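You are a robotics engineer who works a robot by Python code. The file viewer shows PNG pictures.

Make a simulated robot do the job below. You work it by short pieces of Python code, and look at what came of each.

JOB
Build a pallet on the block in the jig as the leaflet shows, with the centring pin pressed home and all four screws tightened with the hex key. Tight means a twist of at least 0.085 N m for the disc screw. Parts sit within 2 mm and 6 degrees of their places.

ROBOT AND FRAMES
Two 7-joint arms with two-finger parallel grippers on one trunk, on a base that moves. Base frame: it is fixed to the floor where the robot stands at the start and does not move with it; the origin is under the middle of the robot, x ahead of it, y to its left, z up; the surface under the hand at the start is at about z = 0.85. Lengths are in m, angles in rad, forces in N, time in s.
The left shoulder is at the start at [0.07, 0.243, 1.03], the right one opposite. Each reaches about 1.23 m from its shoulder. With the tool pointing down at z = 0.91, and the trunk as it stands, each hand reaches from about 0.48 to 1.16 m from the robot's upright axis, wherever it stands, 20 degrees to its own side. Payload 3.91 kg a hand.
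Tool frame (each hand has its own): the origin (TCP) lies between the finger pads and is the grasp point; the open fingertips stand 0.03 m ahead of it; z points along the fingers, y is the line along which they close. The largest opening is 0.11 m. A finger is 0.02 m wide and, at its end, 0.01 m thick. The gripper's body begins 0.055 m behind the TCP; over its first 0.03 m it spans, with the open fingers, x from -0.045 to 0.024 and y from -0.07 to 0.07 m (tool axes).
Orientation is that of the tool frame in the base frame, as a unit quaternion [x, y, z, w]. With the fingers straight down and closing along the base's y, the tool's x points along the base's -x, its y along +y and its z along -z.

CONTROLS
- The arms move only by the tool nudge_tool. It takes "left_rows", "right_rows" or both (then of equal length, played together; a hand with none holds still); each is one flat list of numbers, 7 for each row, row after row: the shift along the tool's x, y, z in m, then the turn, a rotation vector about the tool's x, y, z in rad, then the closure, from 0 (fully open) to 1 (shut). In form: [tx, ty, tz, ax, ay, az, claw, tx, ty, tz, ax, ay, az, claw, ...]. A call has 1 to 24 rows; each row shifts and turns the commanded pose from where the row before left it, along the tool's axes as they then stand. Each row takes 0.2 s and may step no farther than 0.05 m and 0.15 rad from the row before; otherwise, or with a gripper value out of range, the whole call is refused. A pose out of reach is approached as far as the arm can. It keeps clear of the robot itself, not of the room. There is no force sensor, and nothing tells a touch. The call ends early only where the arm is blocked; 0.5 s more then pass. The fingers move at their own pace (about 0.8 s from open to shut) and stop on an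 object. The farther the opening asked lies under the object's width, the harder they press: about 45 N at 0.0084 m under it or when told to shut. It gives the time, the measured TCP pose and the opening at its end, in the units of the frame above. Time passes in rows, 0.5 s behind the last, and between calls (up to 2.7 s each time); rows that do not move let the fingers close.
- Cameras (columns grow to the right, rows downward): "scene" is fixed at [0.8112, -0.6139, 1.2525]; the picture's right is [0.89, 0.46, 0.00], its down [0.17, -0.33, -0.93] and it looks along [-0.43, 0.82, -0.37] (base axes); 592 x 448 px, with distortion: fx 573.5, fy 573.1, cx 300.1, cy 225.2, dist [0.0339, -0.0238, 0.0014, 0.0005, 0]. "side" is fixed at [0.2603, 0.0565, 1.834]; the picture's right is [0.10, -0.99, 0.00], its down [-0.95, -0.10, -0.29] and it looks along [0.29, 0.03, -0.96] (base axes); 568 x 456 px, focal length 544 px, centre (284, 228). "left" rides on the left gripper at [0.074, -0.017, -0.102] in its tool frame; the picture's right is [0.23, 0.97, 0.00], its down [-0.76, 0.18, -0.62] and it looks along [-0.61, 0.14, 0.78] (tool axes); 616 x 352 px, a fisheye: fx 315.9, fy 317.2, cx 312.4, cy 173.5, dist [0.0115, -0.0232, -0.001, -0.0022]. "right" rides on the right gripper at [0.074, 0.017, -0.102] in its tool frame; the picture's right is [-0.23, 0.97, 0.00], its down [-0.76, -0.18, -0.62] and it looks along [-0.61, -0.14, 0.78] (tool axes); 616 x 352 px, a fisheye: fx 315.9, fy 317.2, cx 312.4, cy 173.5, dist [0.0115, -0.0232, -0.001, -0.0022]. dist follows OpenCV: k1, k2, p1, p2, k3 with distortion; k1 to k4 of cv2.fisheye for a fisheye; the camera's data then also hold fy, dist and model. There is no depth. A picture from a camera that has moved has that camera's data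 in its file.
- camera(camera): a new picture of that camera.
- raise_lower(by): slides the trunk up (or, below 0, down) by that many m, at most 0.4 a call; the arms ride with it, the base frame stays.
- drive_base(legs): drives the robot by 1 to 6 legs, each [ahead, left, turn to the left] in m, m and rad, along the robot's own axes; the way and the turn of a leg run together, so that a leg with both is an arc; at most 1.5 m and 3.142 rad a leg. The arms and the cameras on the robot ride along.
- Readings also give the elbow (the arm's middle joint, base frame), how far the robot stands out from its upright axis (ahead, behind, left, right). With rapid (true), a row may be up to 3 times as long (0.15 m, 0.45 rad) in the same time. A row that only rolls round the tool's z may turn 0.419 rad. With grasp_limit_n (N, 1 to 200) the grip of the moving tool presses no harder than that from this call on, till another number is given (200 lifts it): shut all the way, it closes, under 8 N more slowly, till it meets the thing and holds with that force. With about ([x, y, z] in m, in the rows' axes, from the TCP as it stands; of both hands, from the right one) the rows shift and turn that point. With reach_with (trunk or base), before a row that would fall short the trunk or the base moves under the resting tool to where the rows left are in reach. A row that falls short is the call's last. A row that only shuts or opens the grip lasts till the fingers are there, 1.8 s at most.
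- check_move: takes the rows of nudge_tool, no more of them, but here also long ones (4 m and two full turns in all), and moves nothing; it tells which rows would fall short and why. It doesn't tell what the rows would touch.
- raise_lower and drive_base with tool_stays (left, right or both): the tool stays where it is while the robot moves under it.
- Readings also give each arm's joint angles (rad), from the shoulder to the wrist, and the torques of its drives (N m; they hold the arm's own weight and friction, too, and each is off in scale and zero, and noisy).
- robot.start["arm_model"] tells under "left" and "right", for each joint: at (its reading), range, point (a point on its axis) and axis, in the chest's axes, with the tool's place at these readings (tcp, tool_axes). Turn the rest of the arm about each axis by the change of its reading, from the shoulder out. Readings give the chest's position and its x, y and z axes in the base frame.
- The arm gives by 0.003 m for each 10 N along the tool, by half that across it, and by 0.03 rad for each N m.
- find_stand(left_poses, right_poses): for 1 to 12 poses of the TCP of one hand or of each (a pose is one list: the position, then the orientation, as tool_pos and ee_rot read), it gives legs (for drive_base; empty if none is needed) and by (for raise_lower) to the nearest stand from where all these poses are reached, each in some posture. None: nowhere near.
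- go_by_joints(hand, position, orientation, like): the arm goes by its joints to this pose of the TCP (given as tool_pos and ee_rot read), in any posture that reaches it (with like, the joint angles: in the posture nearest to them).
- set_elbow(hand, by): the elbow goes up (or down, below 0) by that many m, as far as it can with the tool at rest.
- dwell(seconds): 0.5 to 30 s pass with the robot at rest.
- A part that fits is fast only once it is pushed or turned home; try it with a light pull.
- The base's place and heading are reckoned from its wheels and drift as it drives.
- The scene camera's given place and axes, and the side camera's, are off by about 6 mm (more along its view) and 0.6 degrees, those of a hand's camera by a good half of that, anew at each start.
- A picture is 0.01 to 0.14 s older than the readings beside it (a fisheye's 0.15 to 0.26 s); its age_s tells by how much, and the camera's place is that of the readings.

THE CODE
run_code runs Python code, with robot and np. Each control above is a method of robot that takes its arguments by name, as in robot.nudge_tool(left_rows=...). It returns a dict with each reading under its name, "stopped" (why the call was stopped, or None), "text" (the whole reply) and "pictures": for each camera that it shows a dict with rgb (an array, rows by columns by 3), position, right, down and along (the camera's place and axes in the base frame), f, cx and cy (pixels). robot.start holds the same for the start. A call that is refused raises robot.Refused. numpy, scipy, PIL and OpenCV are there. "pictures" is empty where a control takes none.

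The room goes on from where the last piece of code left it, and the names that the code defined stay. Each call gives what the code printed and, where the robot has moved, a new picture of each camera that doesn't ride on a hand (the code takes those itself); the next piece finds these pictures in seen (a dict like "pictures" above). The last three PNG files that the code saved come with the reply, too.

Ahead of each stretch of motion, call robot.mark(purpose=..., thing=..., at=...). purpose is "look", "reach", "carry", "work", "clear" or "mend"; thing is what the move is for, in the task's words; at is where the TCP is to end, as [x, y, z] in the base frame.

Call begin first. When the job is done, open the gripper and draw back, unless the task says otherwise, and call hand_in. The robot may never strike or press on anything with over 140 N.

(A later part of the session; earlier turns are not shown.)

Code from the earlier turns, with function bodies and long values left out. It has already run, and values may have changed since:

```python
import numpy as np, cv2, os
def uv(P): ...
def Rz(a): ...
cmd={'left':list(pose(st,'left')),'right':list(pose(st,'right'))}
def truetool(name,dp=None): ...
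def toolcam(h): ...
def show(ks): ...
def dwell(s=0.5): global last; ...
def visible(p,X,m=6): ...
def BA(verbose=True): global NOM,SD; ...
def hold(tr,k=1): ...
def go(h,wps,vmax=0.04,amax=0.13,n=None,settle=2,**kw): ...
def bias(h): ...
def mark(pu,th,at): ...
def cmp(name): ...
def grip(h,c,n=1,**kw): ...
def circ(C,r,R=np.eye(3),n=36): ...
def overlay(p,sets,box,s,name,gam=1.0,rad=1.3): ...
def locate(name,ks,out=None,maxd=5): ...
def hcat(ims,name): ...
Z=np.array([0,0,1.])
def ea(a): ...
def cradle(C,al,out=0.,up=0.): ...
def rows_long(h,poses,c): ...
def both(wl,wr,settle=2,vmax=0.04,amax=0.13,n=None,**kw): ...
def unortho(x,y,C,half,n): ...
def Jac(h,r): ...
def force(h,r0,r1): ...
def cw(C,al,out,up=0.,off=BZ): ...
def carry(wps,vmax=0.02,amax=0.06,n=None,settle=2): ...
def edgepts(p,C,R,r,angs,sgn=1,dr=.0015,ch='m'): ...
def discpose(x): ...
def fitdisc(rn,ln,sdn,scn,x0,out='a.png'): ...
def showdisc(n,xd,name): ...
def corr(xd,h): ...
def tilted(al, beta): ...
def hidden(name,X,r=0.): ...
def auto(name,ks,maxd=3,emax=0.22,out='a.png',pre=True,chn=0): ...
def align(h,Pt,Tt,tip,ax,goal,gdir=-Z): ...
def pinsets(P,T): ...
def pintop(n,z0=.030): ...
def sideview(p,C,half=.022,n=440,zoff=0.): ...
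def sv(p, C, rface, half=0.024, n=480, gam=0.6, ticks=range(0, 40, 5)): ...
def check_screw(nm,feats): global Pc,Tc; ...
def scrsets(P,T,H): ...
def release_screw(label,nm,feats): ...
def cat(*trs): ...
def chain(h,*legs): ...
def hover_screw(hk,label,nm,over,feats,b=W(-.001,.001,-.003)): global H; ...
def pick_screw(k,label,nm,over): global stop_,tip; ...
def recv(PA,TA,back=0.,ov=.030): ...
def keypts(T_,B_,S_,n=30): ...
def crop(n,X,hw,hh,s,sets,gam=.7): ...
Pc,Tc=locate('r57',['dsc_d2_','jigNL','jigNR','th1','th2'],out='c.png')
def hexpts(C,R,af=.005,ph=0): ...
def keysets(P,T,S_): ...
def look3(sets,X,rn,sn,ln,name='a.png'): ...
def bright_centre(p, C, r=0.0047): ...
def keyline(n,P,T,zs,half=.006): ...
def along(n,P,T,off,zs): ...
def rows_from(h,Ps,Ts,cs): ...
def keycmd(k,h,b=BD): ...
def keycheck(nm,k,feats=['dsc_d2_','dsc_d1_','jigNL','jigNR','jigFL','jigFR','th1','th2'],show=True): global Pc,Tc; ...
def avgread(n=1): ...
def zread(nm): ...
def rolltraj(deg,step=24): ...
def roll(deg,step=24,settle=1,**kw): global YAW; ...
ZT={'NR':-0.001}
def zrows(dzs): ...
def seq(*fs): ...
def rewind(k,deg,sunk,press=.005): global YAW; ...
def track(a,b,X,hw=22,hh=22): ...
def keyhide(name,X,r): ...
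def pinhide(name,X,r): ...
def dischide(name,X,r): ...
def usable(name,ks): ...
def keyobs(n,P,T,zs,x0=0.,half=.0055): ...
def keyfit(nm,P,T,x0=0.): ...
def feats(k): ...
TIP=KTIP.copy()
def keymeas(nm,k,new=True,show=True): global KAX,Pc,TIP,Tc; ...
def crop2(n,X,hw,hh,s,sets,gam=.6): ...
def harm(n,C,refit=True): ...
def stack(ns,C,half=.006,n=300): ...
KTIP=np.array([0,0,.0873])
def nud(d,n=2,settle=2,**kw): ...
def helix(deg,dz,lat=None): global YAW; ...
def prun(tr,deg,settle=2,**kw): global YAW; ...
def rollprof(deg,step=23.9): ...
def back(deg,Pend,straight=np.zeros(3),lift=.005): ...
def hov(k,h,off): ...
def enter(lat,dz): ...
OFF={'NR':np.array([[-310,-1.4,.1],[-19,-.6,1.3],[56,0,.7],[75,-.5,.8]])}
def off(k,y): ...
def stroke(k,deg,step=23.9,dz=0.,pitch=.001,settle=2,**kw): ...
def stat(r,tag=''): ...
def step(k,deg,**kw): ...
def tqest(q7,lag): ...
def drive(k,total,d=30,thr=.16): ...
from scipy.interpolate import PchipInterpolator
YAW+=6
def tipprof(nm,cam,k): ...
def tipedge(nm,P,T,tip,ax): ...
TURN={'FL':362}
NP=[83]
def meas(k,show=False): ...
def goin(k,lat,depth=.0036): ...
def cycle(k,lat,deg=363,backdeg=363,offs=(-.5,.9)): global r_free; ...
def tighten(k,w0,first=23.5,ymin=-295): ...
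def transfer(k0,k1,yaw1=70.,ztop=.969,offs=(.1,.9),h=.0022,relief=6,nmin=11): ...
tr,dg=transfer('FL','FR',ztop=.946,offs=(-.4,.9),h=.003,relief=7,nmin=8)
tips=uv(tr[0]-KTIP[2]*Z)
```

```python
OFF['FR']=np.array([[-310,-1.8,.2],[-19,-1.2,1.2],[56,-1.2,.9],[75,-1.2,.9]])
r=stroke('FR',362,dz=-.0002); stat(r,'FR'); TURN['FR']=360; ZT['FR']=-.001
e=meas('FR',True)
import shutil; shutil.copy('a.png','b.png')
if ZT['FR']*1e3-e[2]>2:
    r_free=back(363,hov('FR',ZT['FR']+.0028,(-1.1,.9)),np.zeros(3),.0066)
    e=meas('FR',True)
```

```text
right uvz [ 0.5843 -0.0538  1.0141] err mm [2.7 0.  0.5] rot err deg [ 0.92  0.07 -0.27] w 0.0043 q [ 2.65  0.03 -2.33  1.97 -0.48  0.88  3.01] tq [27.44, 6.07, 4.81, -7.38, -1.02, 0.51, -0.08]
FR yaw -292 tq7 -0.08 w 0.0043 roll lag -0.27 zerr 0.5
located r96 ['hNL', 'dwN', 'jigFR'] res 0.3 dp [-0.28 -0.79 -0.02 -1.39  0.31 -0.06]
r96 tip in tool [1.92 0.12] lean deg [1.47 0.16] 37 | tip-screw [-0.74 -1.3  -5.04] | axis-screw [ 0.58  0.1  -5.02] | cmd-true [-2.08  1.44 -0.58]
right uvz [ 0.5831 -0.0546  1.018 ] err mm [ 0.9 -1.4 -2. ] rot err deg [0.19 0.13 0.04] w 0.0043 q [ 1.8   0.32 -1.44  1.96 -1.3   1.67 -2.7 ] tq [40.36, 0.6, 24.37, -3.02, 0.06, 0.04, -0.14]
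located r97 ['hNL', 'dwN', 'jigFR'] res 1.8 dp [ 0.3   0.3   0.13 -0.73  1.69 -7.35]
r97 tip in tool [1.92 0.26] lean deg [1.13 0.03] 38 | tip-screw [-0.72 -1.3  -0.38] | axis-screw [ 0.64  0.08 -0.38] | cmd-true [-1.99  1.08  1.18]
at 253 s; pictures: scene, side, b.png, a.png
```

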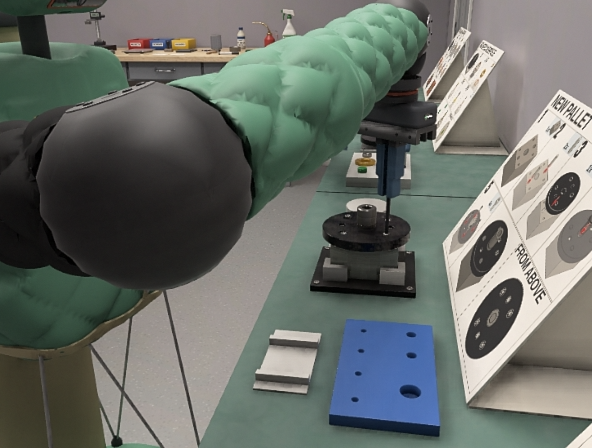

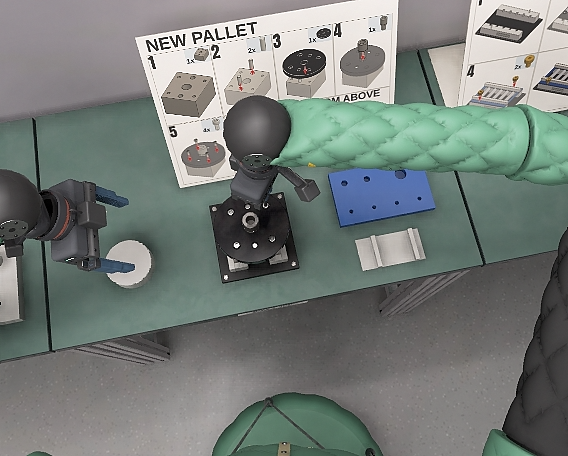

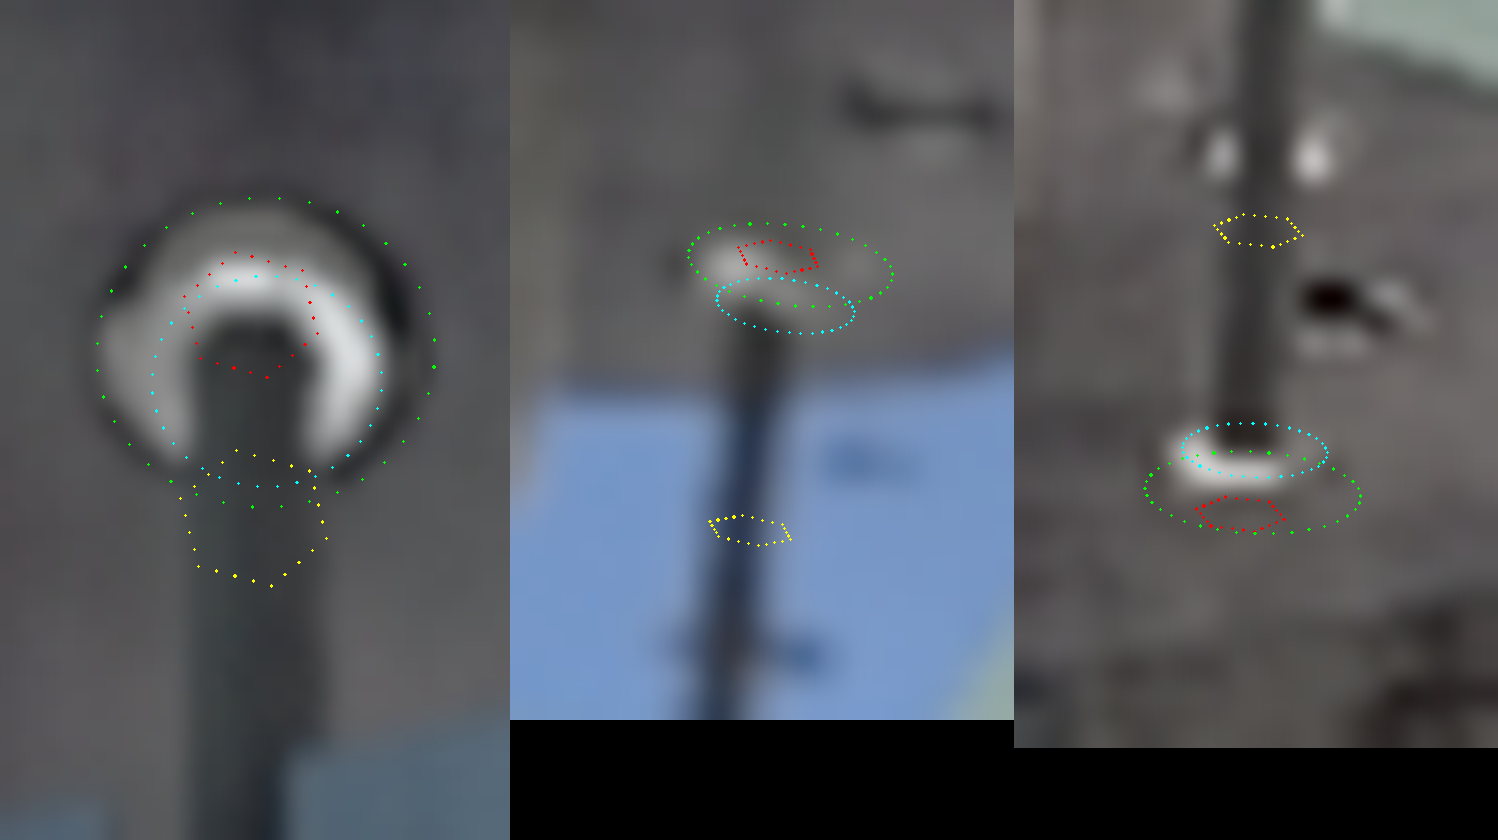

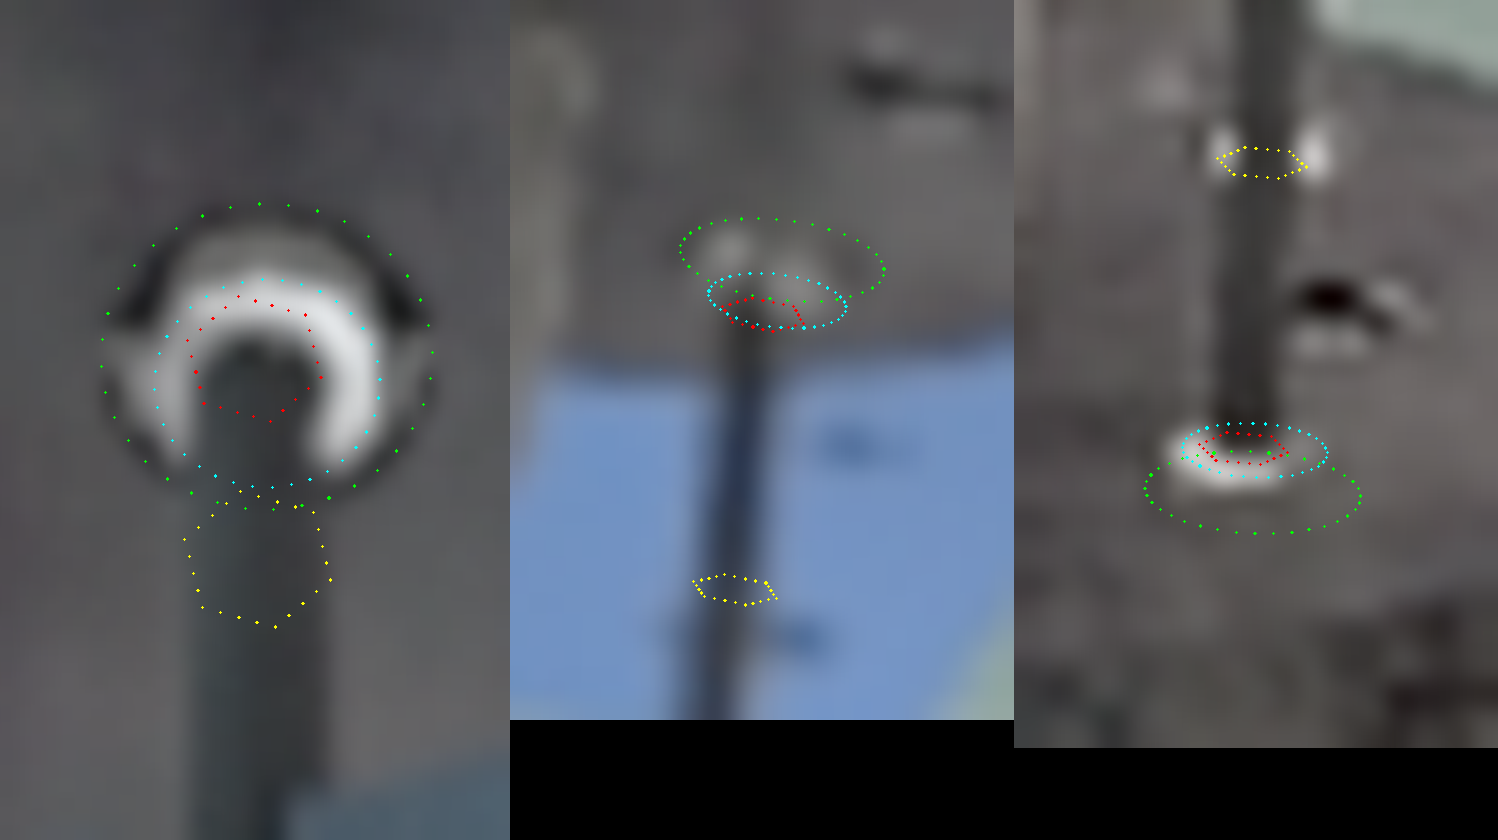

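```python
BIAS={'FR':np.array([-.7,-.9,0]),'FL':np.zeros(3),'NL':np.zeros(3)}
def cycle(k,lat,deg=363,backdeg=363,offs=(-.5,.9),depth=.0035,hh=.0032,lift=.0068):
    global r_free
    e,d,f=goin(k,lat,depth)
    if d<2 or np.hypot(*(e-BIAS[k])[:2])>1.2:
        keymeas('r%d'%(NP[0]-1),k,new=False); print('NOT IN'); return False
    r=stroke(k,deg); q7,w,lag=stat(r,k); TURN[k]+=deg-3; ZT[k]=-TURN[k]/360*.001
    e=meas(k)
    if tqest(q7,lag)>.2 or w>.0046: print('resistance'); return False
    r_free=back(backdeg,hov(k,ZT[k]+hh,offs),np.zeros(3),lift)
    meas(k,True); return True
cycle('FR',(0,0),offs=(-1.2,.9),depth=.0033)
```

```text
right uvz [ 0.5821 -0.0542  1.014 ] err mm [-0.2 -1.   0.3] rot err deg [ 0.51  0.08 -0.06] w 0.0043 q [ 1.79  0.32 -1.44  1.97 -1.31  1.66 -2.7 ] tq [37.65, 0.57, 21.03, -2.73, 0.26, 0.43, -0.14]
located r98 ['hNL', 'dwN', 'jigFR'] res 0.9 dp [ 0.92  0.27 -0.29  0.75 -0.65  0.14]
r98 tip in tool [1.75 0.19] lean deg [1.29 0.23] 37 | tip-screw [-0.78 -1.14 -5.2 ] | axis-screw [ 0.42  0.15 -5.18] | cmd-true [-1.27  1.47 -0.31]
force [ 1.  -0.6 -6. ] depth 4.2
right uvz [ 0.5817 -0.0543  1.0125] err mm [ 0.1 -0.5 -0.2] rot err deg [ 0.61 -0.28  0.08] w 0.0043 q [ 2.65  0.03 -2.33  1.97 -0.48  0.87  3.01] tq [27.24, 6.67, 6.11, -7.02, -0.18, 0.72, -0.04]
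FR yaw -292 tq7 -0.04 w 0.0043 roll lag 0.08 zerr -0.2
located r99 ['hNL', 'dwN', 'jigFR'] res 0.2 dp [ 0.55  0.04  0.04  0.06 -0.71 -0.18]
r99 tip in tool [1.52 0.11] lean deg [1.42 0.15] 37 | tip-screw [-0.74 -0.76 -6.39] | axis-screw [ 0.32  0.34 -6.37] | cmd-true [-1.37  0.66 -0.13]
right uvz [ 0.5817 -0.0546  1.0173] err mm [-0.4 -1.5 -2.1] rot err deg [ 0.16 -0.03  0.36] w 0.0043 q [ 1.8   0.32 -1.44  1.97 -1.3   1.66 -2.71] tq [40.78, 0.76, 24.68, -3.0, -0.08, -0.03, -0.07]
located r100 ['hNL', 'dwN', 'jigFR'] res 1.8 dp [  0.31   1.03   0.32   0.12   2.05 -10.18]
r100 tip in tool [1.66 0.16] lean deg [ 1.36 -0.06] 38 | tip-screw [-1.22 -1.02 -1.31] | axis-screw [-0.09  0.22 -1.31] | cmd-true [-1.14  0.88  1.51]
at 262 s; pictures: scene, side, a.png
```

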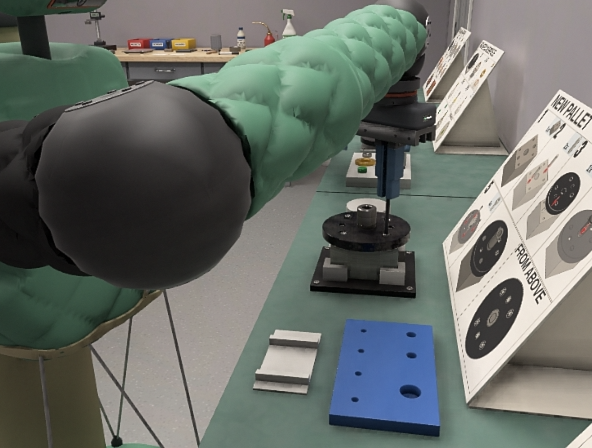

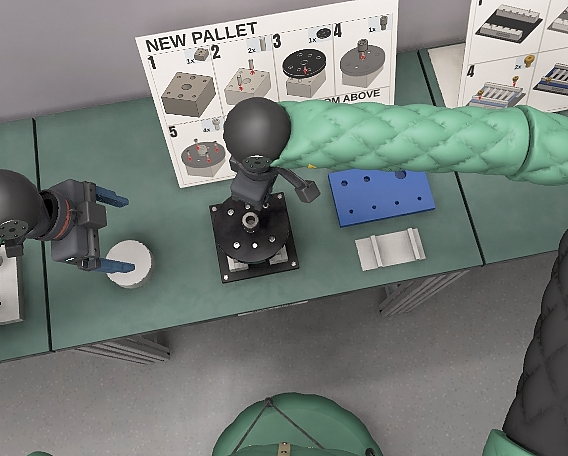

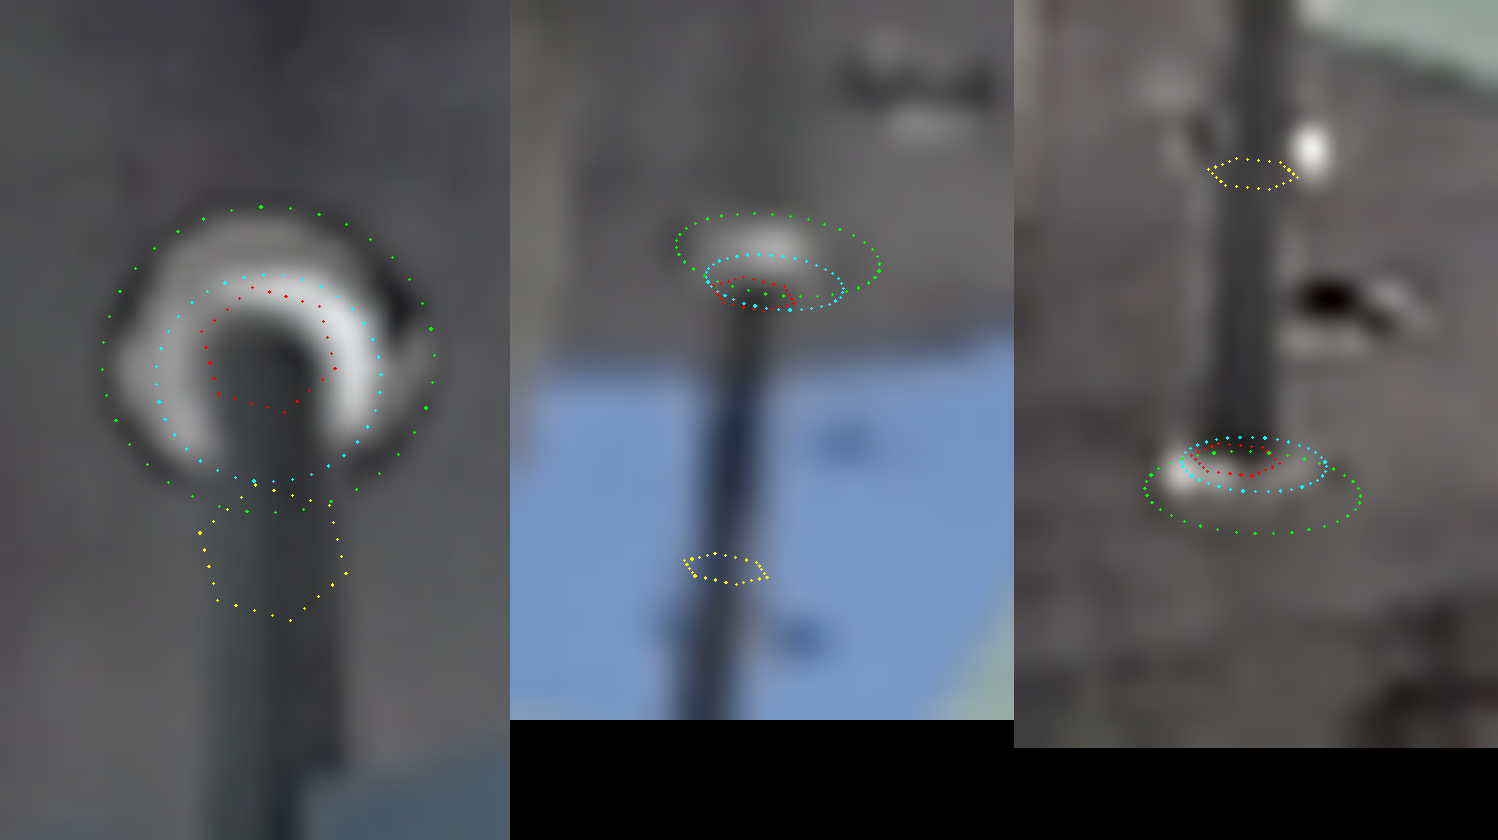

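```python
cycle('FR',(.3,0),offs=(-1.1,.9),depth=.0031,hh=.0036,lift=.007)
```

```text
right uvz [ 0.5819 -0.0548  1.013 ] err mm [-0.6 -1.6  0.1] rot err deg [ 0.2  -0.28  0.04] w 0.0043 q [ 1.79  0.32 -1.44  1.97 -1.31  1.66 -2.7 ] tq [38.09, 0.05, 20.31, -2.13, 0.62, 0.25, -0.22]
located r101 ['hNL', 'dwN', 'jigFR'] res 1.4 dp [ 0.14  0.8  -0.64  1.72  1.44 -0.44]
r101 tip in tool [0.67 0.26] lean deg [0.61 0.15] 37 | tip-screw [-0.49 -0.48 -6.23] | axis-screw [ 0.11 -0.1  -6.22] | cmd-true [-0.56  1.29 -0.08]
force [ 0.1 -0.1 -7.2] depth 4.2
right uvz [ 0.5813 -0.0561  1.0127] err mm [-0.3 -2.2  0.8] rot err deg [ 0.8  -0.15 -0.02] w 0.0043 q [ 2.65  0.03 -2.33  1.98 -0.48  0.87  3.02] tq [27.72, 7.19, 5.0, -7.16, -0.75, 0.77, -0.08]
FR yaw -292 tq7 -0.08 w 0.0043 roll lag -0.02 zerr 0.8
located r102 ['hNL', 'dwN', 'jigFR'] res 0.7 dp [ 0.43  0.41 -0.28  1.02  0.07  0.01]
r102 tip in tool [0.91 0.31] lean deg [1.07 0.35] 37 | tip-screw [-0.79 -1.05 -6.98] | axis-screw [ 0.02 -0.55 -6.97] | cmd-true [-1.13  1.93 -0.33]
right uvz [ 0.5821 -0.0548  1.0174] err mm [-0.2 -1.6 -1.4] rot err deg [0.09 0.07 0.29] w 0.0043 q [ 1.8   0.32 -1.44  1.97 -1.3   1.66 -2.7 ] tq [40.71, 0.56, 24.77, -2.91, -0.03, 0.01, -0.02]
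located r103 ['hNL', 'dwN', 'jigFR'] res 1.1 dp [ 0.52 -0.06 -0.77  0.13  0.56 -0.6 ]
r103 tip in tool [1.47 0.62] lean deg [0.82 0.26] 38 | tip-screw [-1.91 -1.81 -3.21] | axis-screw [-0.54 -0.99 -3.21] | cmd-true [-0.67  2.14  2.81]
at 272 s; pictures: scene, side, a.png
```

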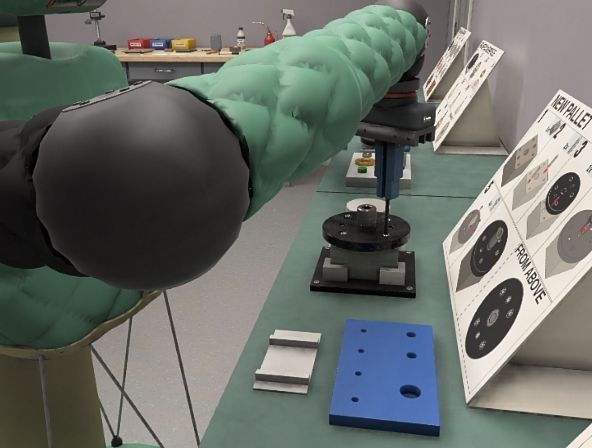

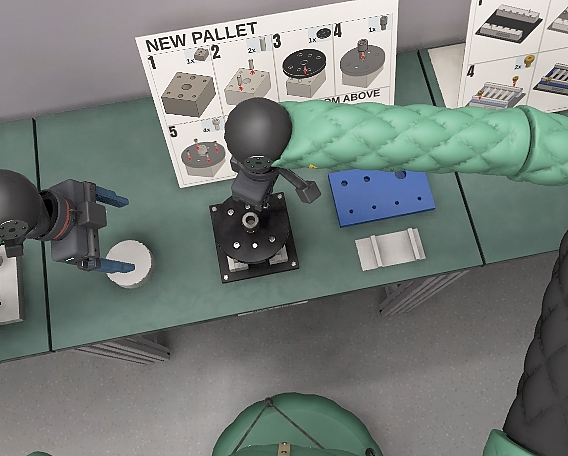

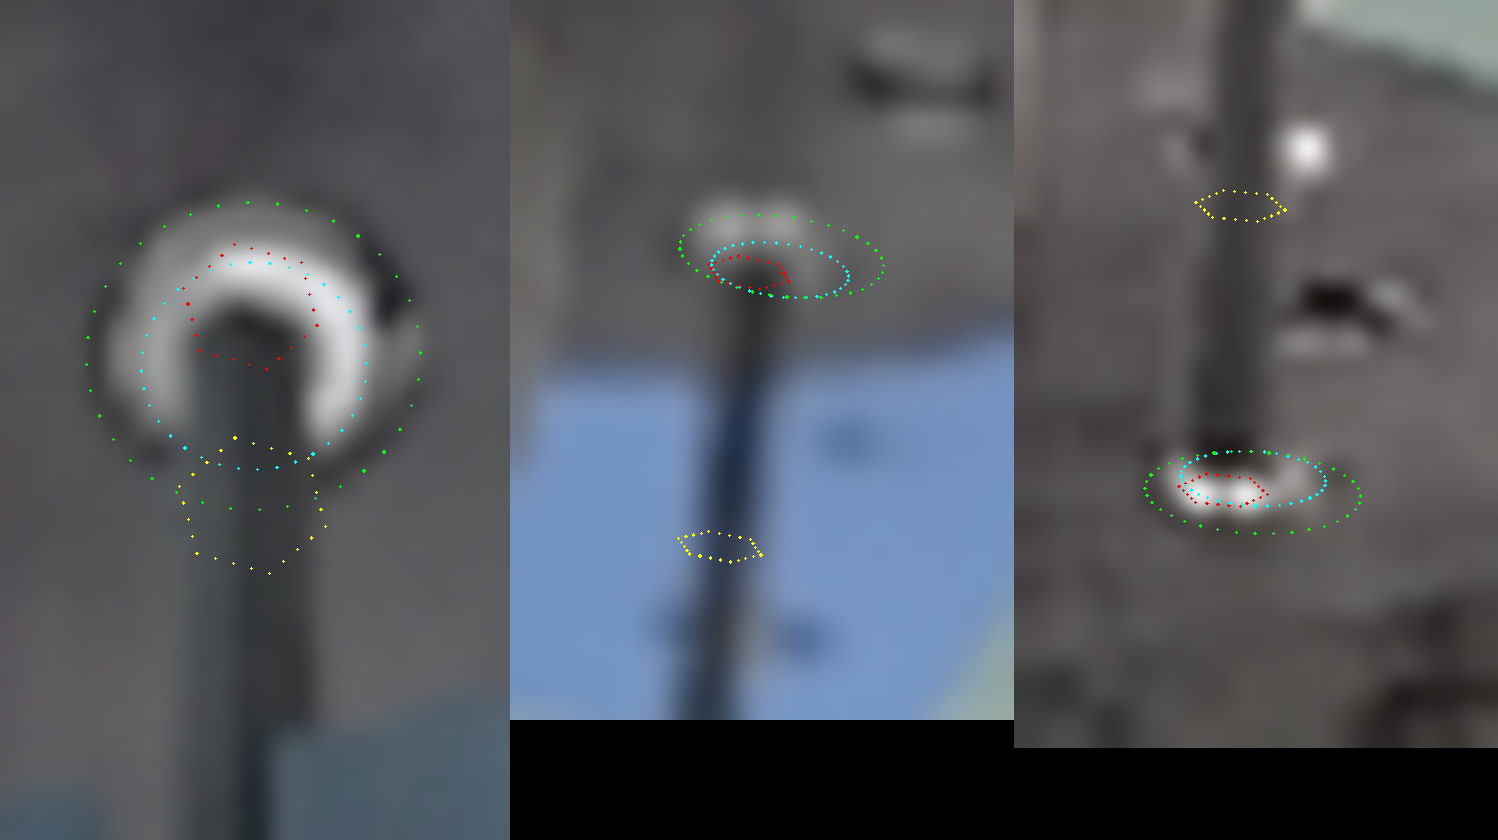

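```python
e,d,f=goin('FR',(.6,.5),depth=.0031)
if d>2 and np.hypot(*(e-BIAS['FR'])[:2])<1.2:
    r=stroke('FR',363); q7,w,lag=stat(r,'FR'); TURN['FR']+=360; ZT['FR']=-TURN['FR']/360e3
    meas('FR',True)
else: keymeas('r%d'%(NP[0]-1),'FR',new=False)
```

```text
right uvz [ 0.5829 -0.0545  1.0117] err mm [ 0.1 -1.8 -0.2] rot err deg [0.15 0.39 0.04] w 0.0043 q [ 1.79  0.32 -1.44  1.97 -1.31  1.66 -2.71] tq [38.01, 0.17, 20.57, -2.86, -0.3, 0.13, -0.16]
located r104 ['hNL', 'dwN', 'jigFR'] res 1.0 dp [ 0.78  0.02 -0.23  0.56 -0.74  0.58]
r104 tip in tool [0.47 0.28] lean deg [0.48 0.21] 37 | tip-screw [-0.69 -0.69 -7.44] | axis-screw [-0.18 -0.48 -7.44] | cmd-true [-0.61  2.28  0.15]
force [ 1.9  0.  -7. ] depth 4.4
right uvz [ 0.5815 -0.0556  1.01  ] err mm [-0.1 -1.8 -0.9] rot err deg [ 0.76 -0.31 -0.02] w 0.0043 q [ 2.65  0.03 -2.33  1.98 -0.49  0.87  3.02] tq [27.53, 6.21, 6.68, -7.09, -0.18, 0.73, -0.06]
FR yaw -292 tq7 -0.06 w 0.0043 roll lag -0.02 zerr -0.9
located r105 ['hNL', 'dwN', 'jigFR'] res 0.4 dp [-0.08  0.05  0.33  0.36 -0.38  0.74]
r105 tip in tool [1.37 0.14] lean deg [1.28 0.2 ] 37 | tip-screw [-0.96 -1.2  -8.48] | axis-screw [ 0.02 -0.24 -8.46] | cmd-true [-0.86  1.58  0.16]
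at 278 s; pictures: scene, side, a.png
```

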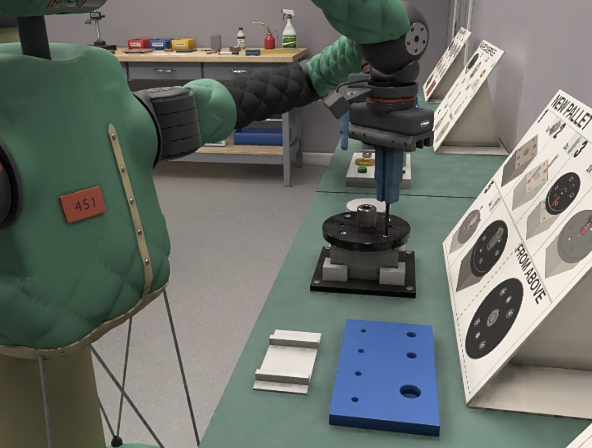

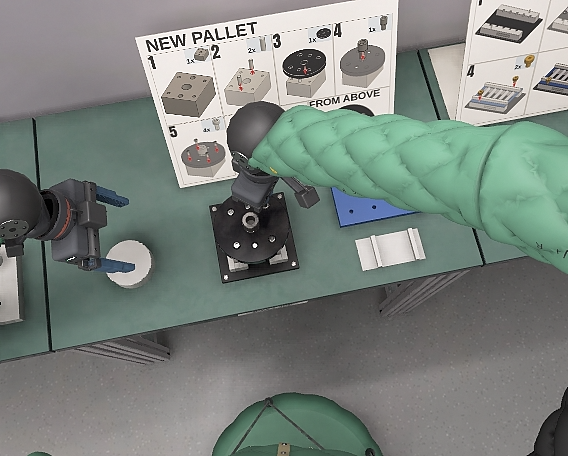

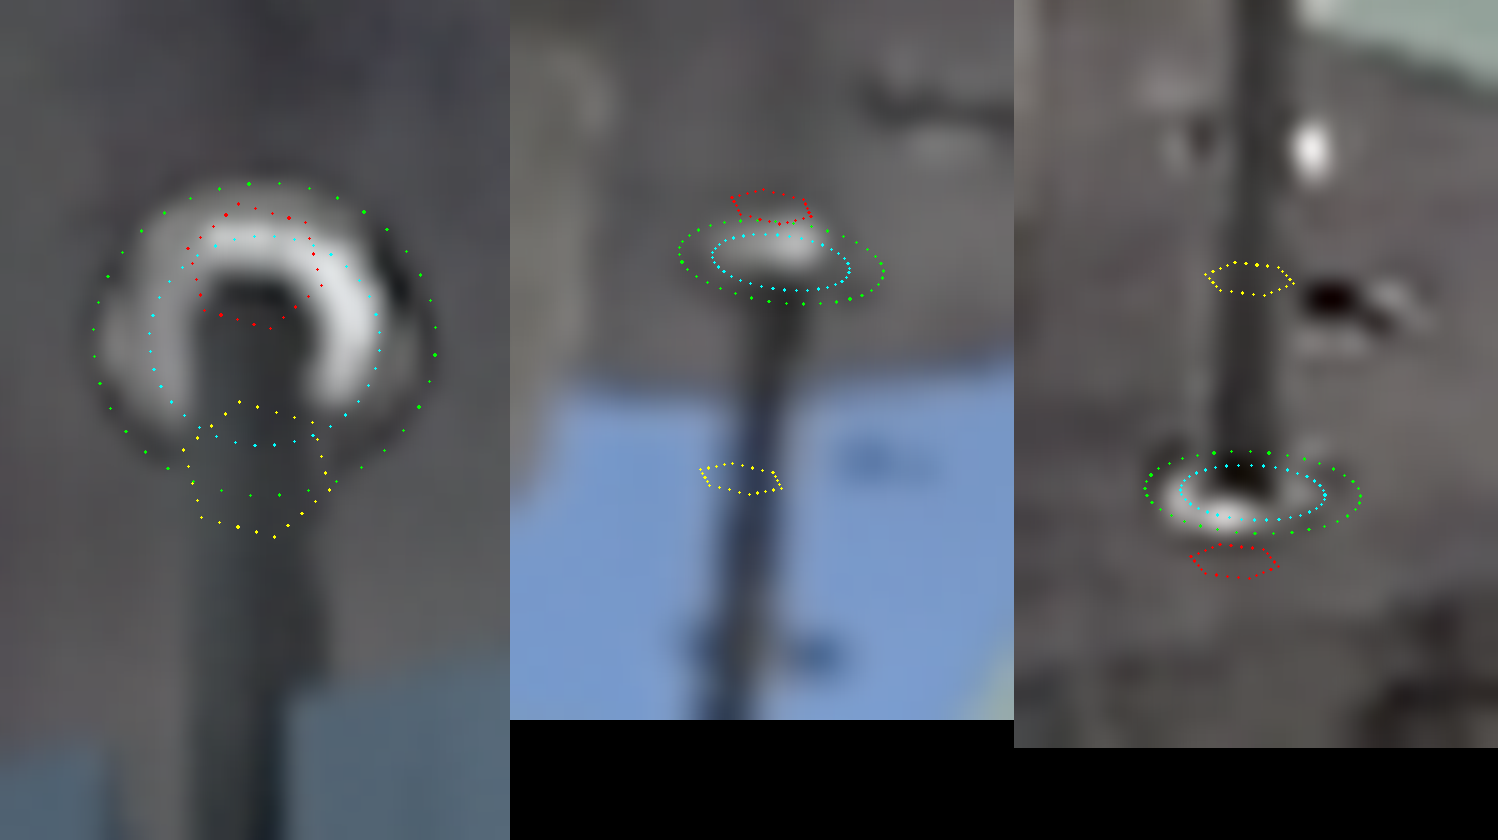

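```python
r_free=back(363,hov('FR',ZT['FR']+.004,(-.8,1.2)),np.zeros(3),.0072)
e=meas('FR',True)
```

```text
right uvz [ 0.5829 -0.0545  1.015 ] err mm [ 0.4 -1.6 -3.2] rot err deg [ 0.48 -0.08  0.29] w 0.0043 q [ 1.8   0.32 -1.45  1.97 -1.3   1.65 -2.71] tq [40.77, 0.96, 24.27, -3.1, -0.07, -0.01, -0.1]
located r106 ['hNL', 'dwN', 'jigFR'] res 2.5 dp [ 0.35  0.61 -0.56  0.12  3.05 -7.48]
r106 tip in tool [0.39 0.27] lean deg [0.24 0.16] 38 | tip-screw [ 0.58  0.61 -4.16] | axis-screw [ 1.03  0.77 -4.16] | cmd-true [-1.73  1.16  3.16]
at 282 s; pictures: scene, side, a.png
```

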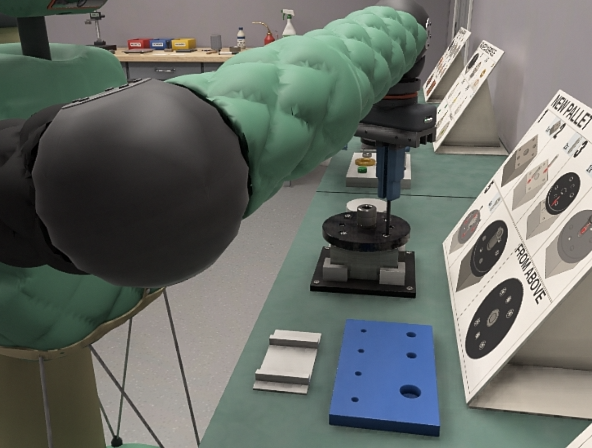

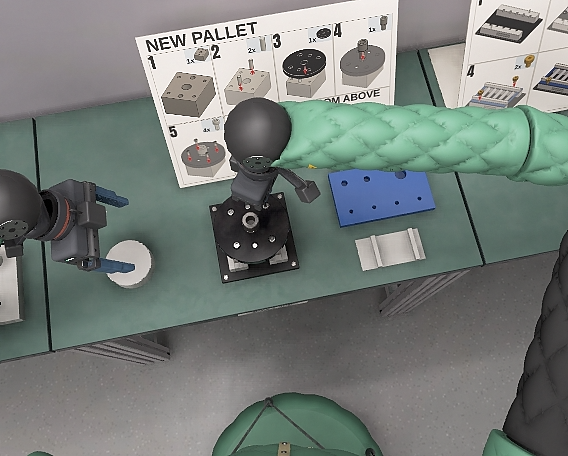

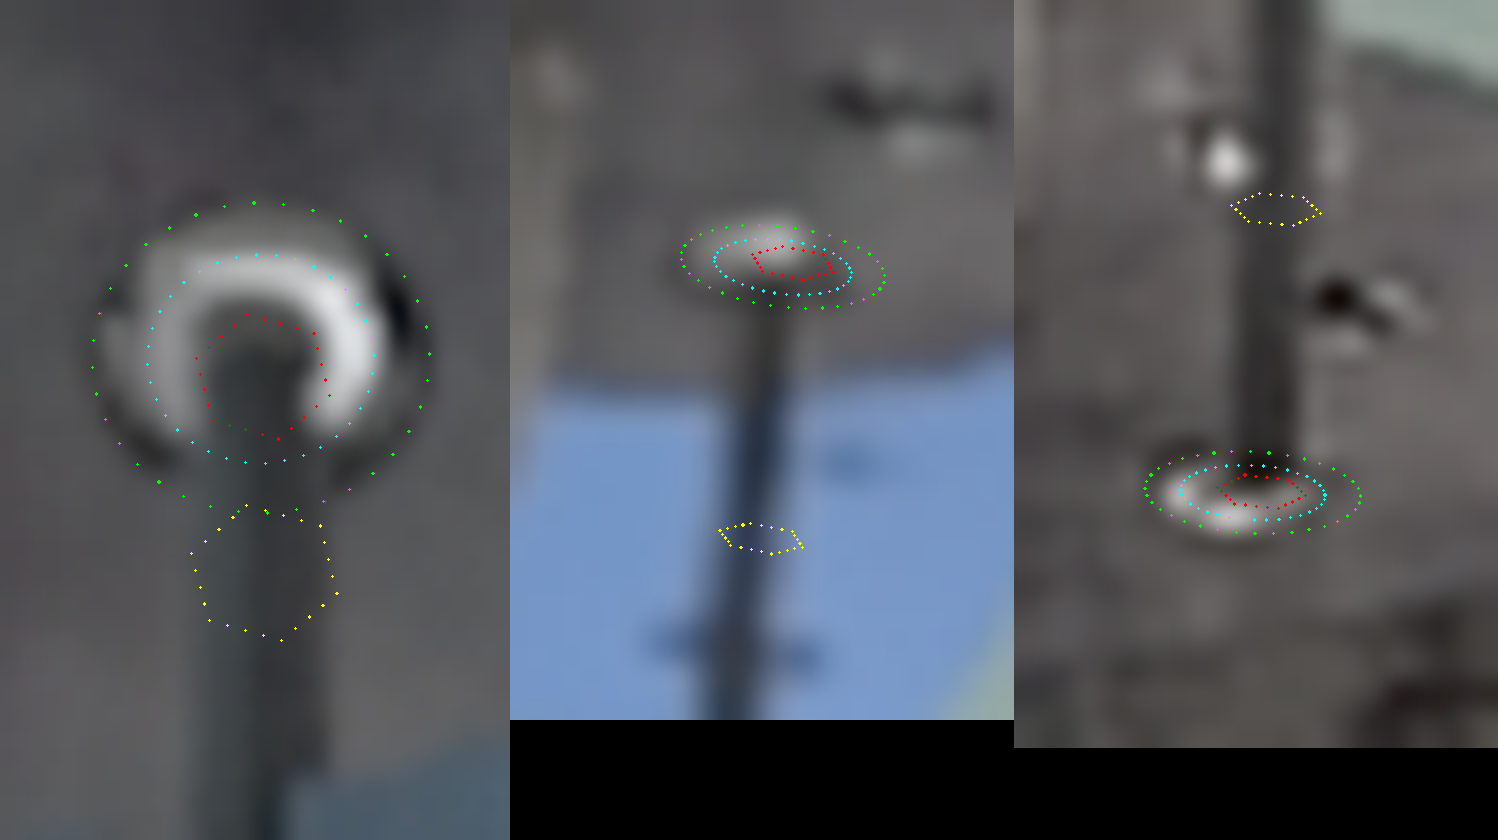

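```python
e,d,f=goin('FR',(-1.1,-1.1),depth=.0031)
keymeas('r%d'%(NP[0]-1),'FR',new=False)
def tighten(k,w0,first=47,goal=.21,ymin=-295):
    d=first
    while YAW-d>ymin:
        r=step(k,d); TURN[k]+=d; q7,w,lag=stat(r,k)
        if r['stopped']: return 'stopped'
        S=[(q7,w,lag)]
        if tqest(q7,lag)>.17 or w>w0+.0002:
            S+=[stat(dwell(.5),'  rest') for i in range(3)]
            tq=np.mean([s[0] for s in S])+.125
            print('  => turn %.0f torque %.2f'%(TURN[k],tq))
            if tq>goal or w>w0+.0005: return 'tight'
        d=20
    return 'range'
if d>2.5 and np.hypot(*(e-BIAS['FR'])[:2])<1.2:
    TURN['FR']-=3; print(tighten('FR',.0043,first=70))
```

```text
right uvz [ 0.582  -0.0559  1.0111] err mm [ 0.5 -1.9  0.2] rot err deg [ 0.55 -0.17  0.2 ] w 0.0043 q [ 1.8   0.32 -1.45  1.98 -1.31  1.65 -2.71] tq [36.76, 1.13, 18.9, -1.49, 0.35, 0.62, -0.16]
located r107 ['hNL', 'dwN', 'jigFR'] res 0.5 dp [ 0.27  0.69 -0.07  1.24  0.45 -0.53]
r107 tip in tool [0.5  0.31] lean deg [0.76 0.27] 37 | tip-screw [-0.63 -0.53 -8.57] | axis-screw [-0.09 -0.31 -8.56] | cmd-true [-1.22  1.15  0.27]
force [-1.3 -2.4 -9.2] depth 4.6
located r107 ['hNL', 'dwN', 'jigFR'] res 0.5 dp [ 0.27  0.69 -0.07  1.24  0.45 -0.53]
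r107 tip in tool [0.5  0.29] lean deg [0.77 0.24] 37 | tip-screw [-0.62 -0.54 -8.57] | axis-screw [-0.09 -0.31 -8.56] | cmd-true [-1.22  1.15  0.27]
FR yaw 1 tq7 0.00 w 0.0043 roll lag 0.60 zerr 0.8
  rest yaw 1 tq7 -0.13 w 0.0043 roll lag 0.38 zerr 0.8
  rest yaw 1 tq7 -0.10 w 0.0043 roll lag 0.38 zerr 0.8
  rest yaw 1 tq7 0.02 w 0.0043 roll lag 0.38 zerr 0.8
  => turn 1507 torque 0.07
FR yaw -19 tq7 0.08 w 0.0046 roll lag 0.47 zerr 0.9
  rest yaw -19 tq7 0.15 w 0.0046 roll lag 0.36 zerr 0.9
  rest yaw -19 tq7 0.08 w 0.0046 roll lag 0.24 zerr 1.3
  rest yaw -19 tq7 -0.04 w 0.0046 roll lag 0.24 zerr 1.3
  => turn 1527 torque 0.19
FR yaw -39 tq7 0.16 w 0.0046 roll lag 0.46 zerr 1.2
  rest yaw -39 tq7 0.15 w 0.0046 roll lag 0.21 zerr 1.3
  rest yaw -39 tq7 0.08 w 0.0046 roll lag 0.10 zerr 1.3
  rest yaw -39 tq7 0.07 w 0.0046 roll lag 0.21 zerr 1.3
  => turn 1547 torque 0.24
tight
at 290 s; pictures: scene, side, a.png
```

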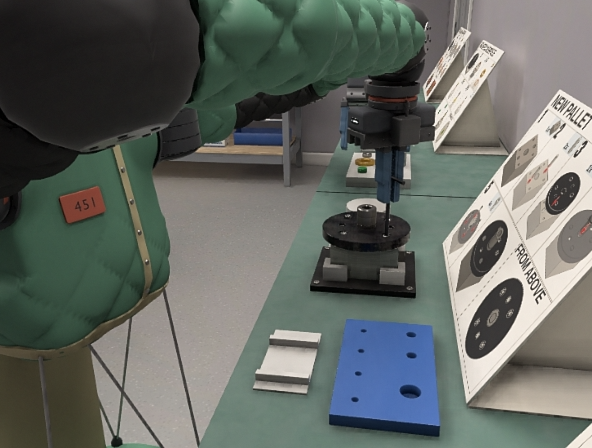

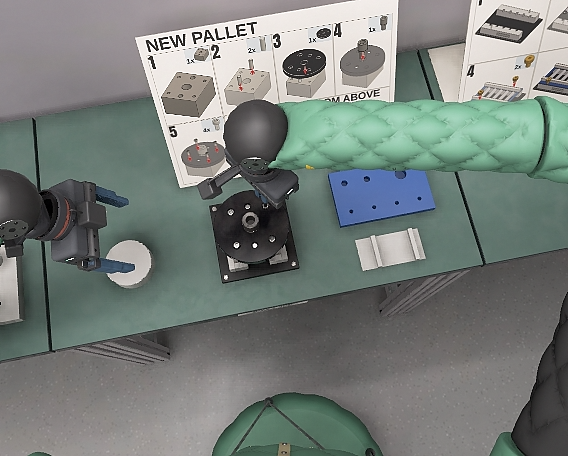

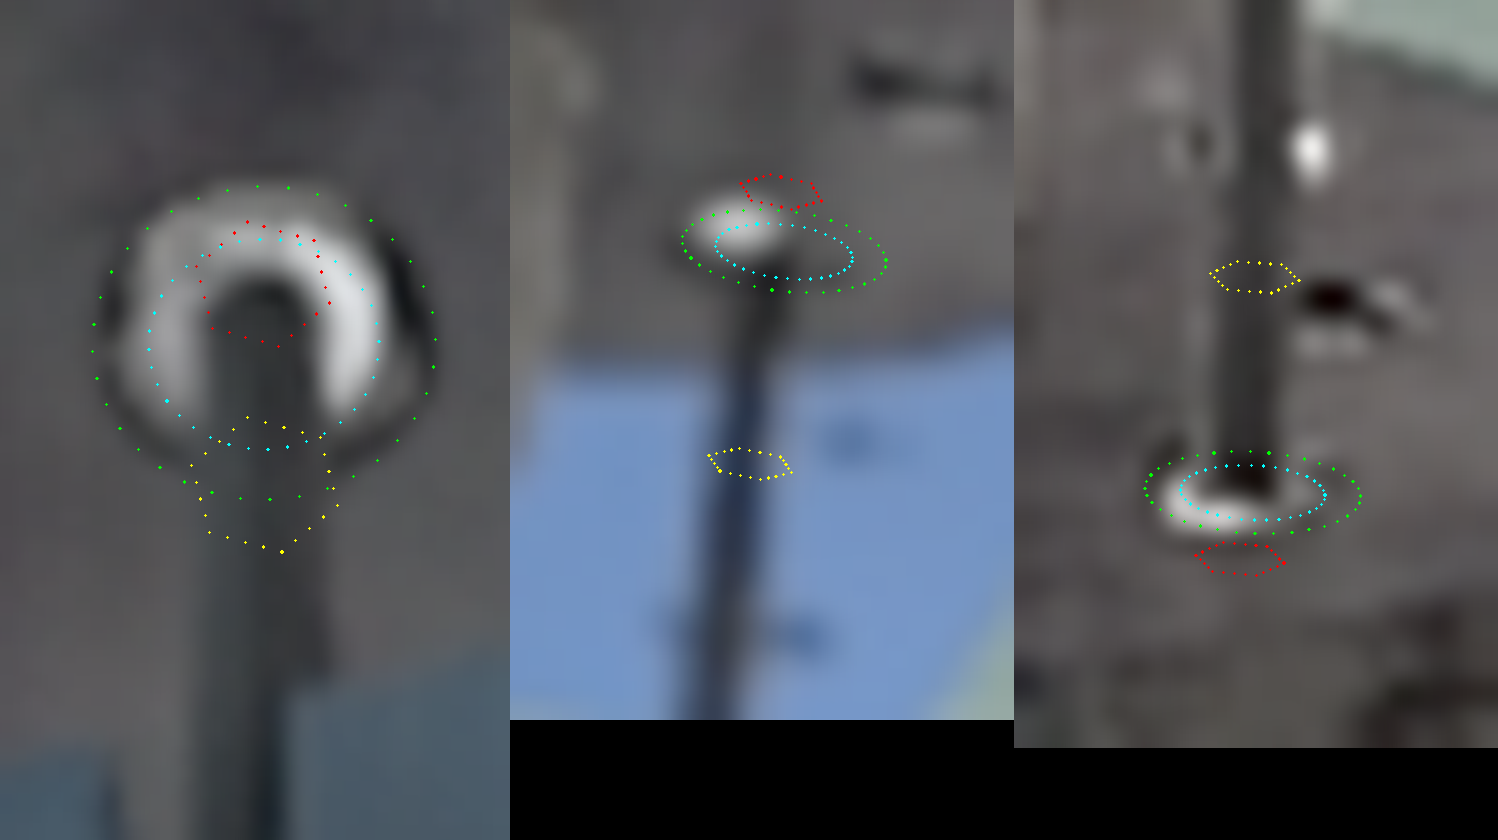

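```python
ZT['FR']=-.0043; e=meas('FR',True); shutil.copy('a.png','b.png')
tr,dg=transfer('FR','NL',ztop=.971,offs=(-.3,.9),h=.0045,relief=7,nmin=11)
tips=uv(tr[0]-KTIP[2]*Z); print(np.c_[tips.round(4),np.hypot(tips[:,0]-.5522,tips[:,1]+.0233).round(4)],dg)
print(robot.check_move(right_rows=rows_from('right',*tr))['text'][:200])
mark('reach','near-left screw',tr[0][-1])
r_free=prun(tr,dg,rapid=True)
BUSY={'NR','FL','FR','NL'}; ZT['NL']=0; TURN['NL']=0; OFF['NL']=OFF['NR'].copy()
e=meas('NL',True); print(tipedge('r%d'%(NP[0]-1),Pc,Tc,TIP,KAX))
```

```text
located r108 ['dwF'] res 0.4 dp [ 0.45  0.71  0.01  0.75 -0.51 -0.22]
r108 tip in tool [2.76 0.92] lean deg [2.19 0.68] 38 | tip-screw [-1.03  2.71 -7.97] | axis-screw [-0.27 -0.1  -7.96] | cmd-true [-1.01  1.05 -0.64]
[[ 0.5821 -0.053   0.9233  0.0421]
 [ 0.5821 -0.053   0.9243  0.0421]
 [ 0.5821 -0.053   0.9298  0.0421]
 [ 0.5817 -0.0526  0.9443  0.0416]
 [ 0.5798 -0.0505  0.9573  0.0387]
 [ 0.5743 -0.0449  0.9678  0.0309]
 [ 0.567  -0.0374  0.97    0.0205]
 [ 0.557  -0.027   0.9709  0.0061]
 [ 0.5468 -0.0165  0.9709  0.0087]
 [ 0.5361 -0.0054  0.9701  0.0241]
 [ 0.5283  0.0027  0.9672  0.0353]
 [ 0.5227  0.0085  0.952   0.0434]
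 [ 0.5218  0.0093  0.9415  0.0446]
 [ 0.5218  0.0093  0.9353  0.0446]] -109.0
every row is in reach
right uvz [0.5224 0.0073 1.0216] err mm [ 0.5 -2.  -1. ] rot err deg [ 0.13 -0.19  0.05] w 0.0042 q [ 1.8   0.22 -1.39  2.04 -1.28  1.66 -2.51] tq [39.79, 1.49, 23.99, -3.41, 0.08, 0.05, -0.1]
located r109 ['th1', 'jigNL'] res 0.5 dp [-0.34 -0.09 -0.22  0.53  1.45 -2.59]
r109 tip in tool [-0.32  0.04] lean deg [0.19 0.37] 38 | tip-screw [ 0.47 -0.14  1.87] | axis-screw [ 0.3  -0.41  1.87] | cmd-true [-0.4   1.53  1.63]
(np.float64(93.00000000000001), np.float32(103.322586))
at 294 s; pictures: scene, side, b.png, a.png
```

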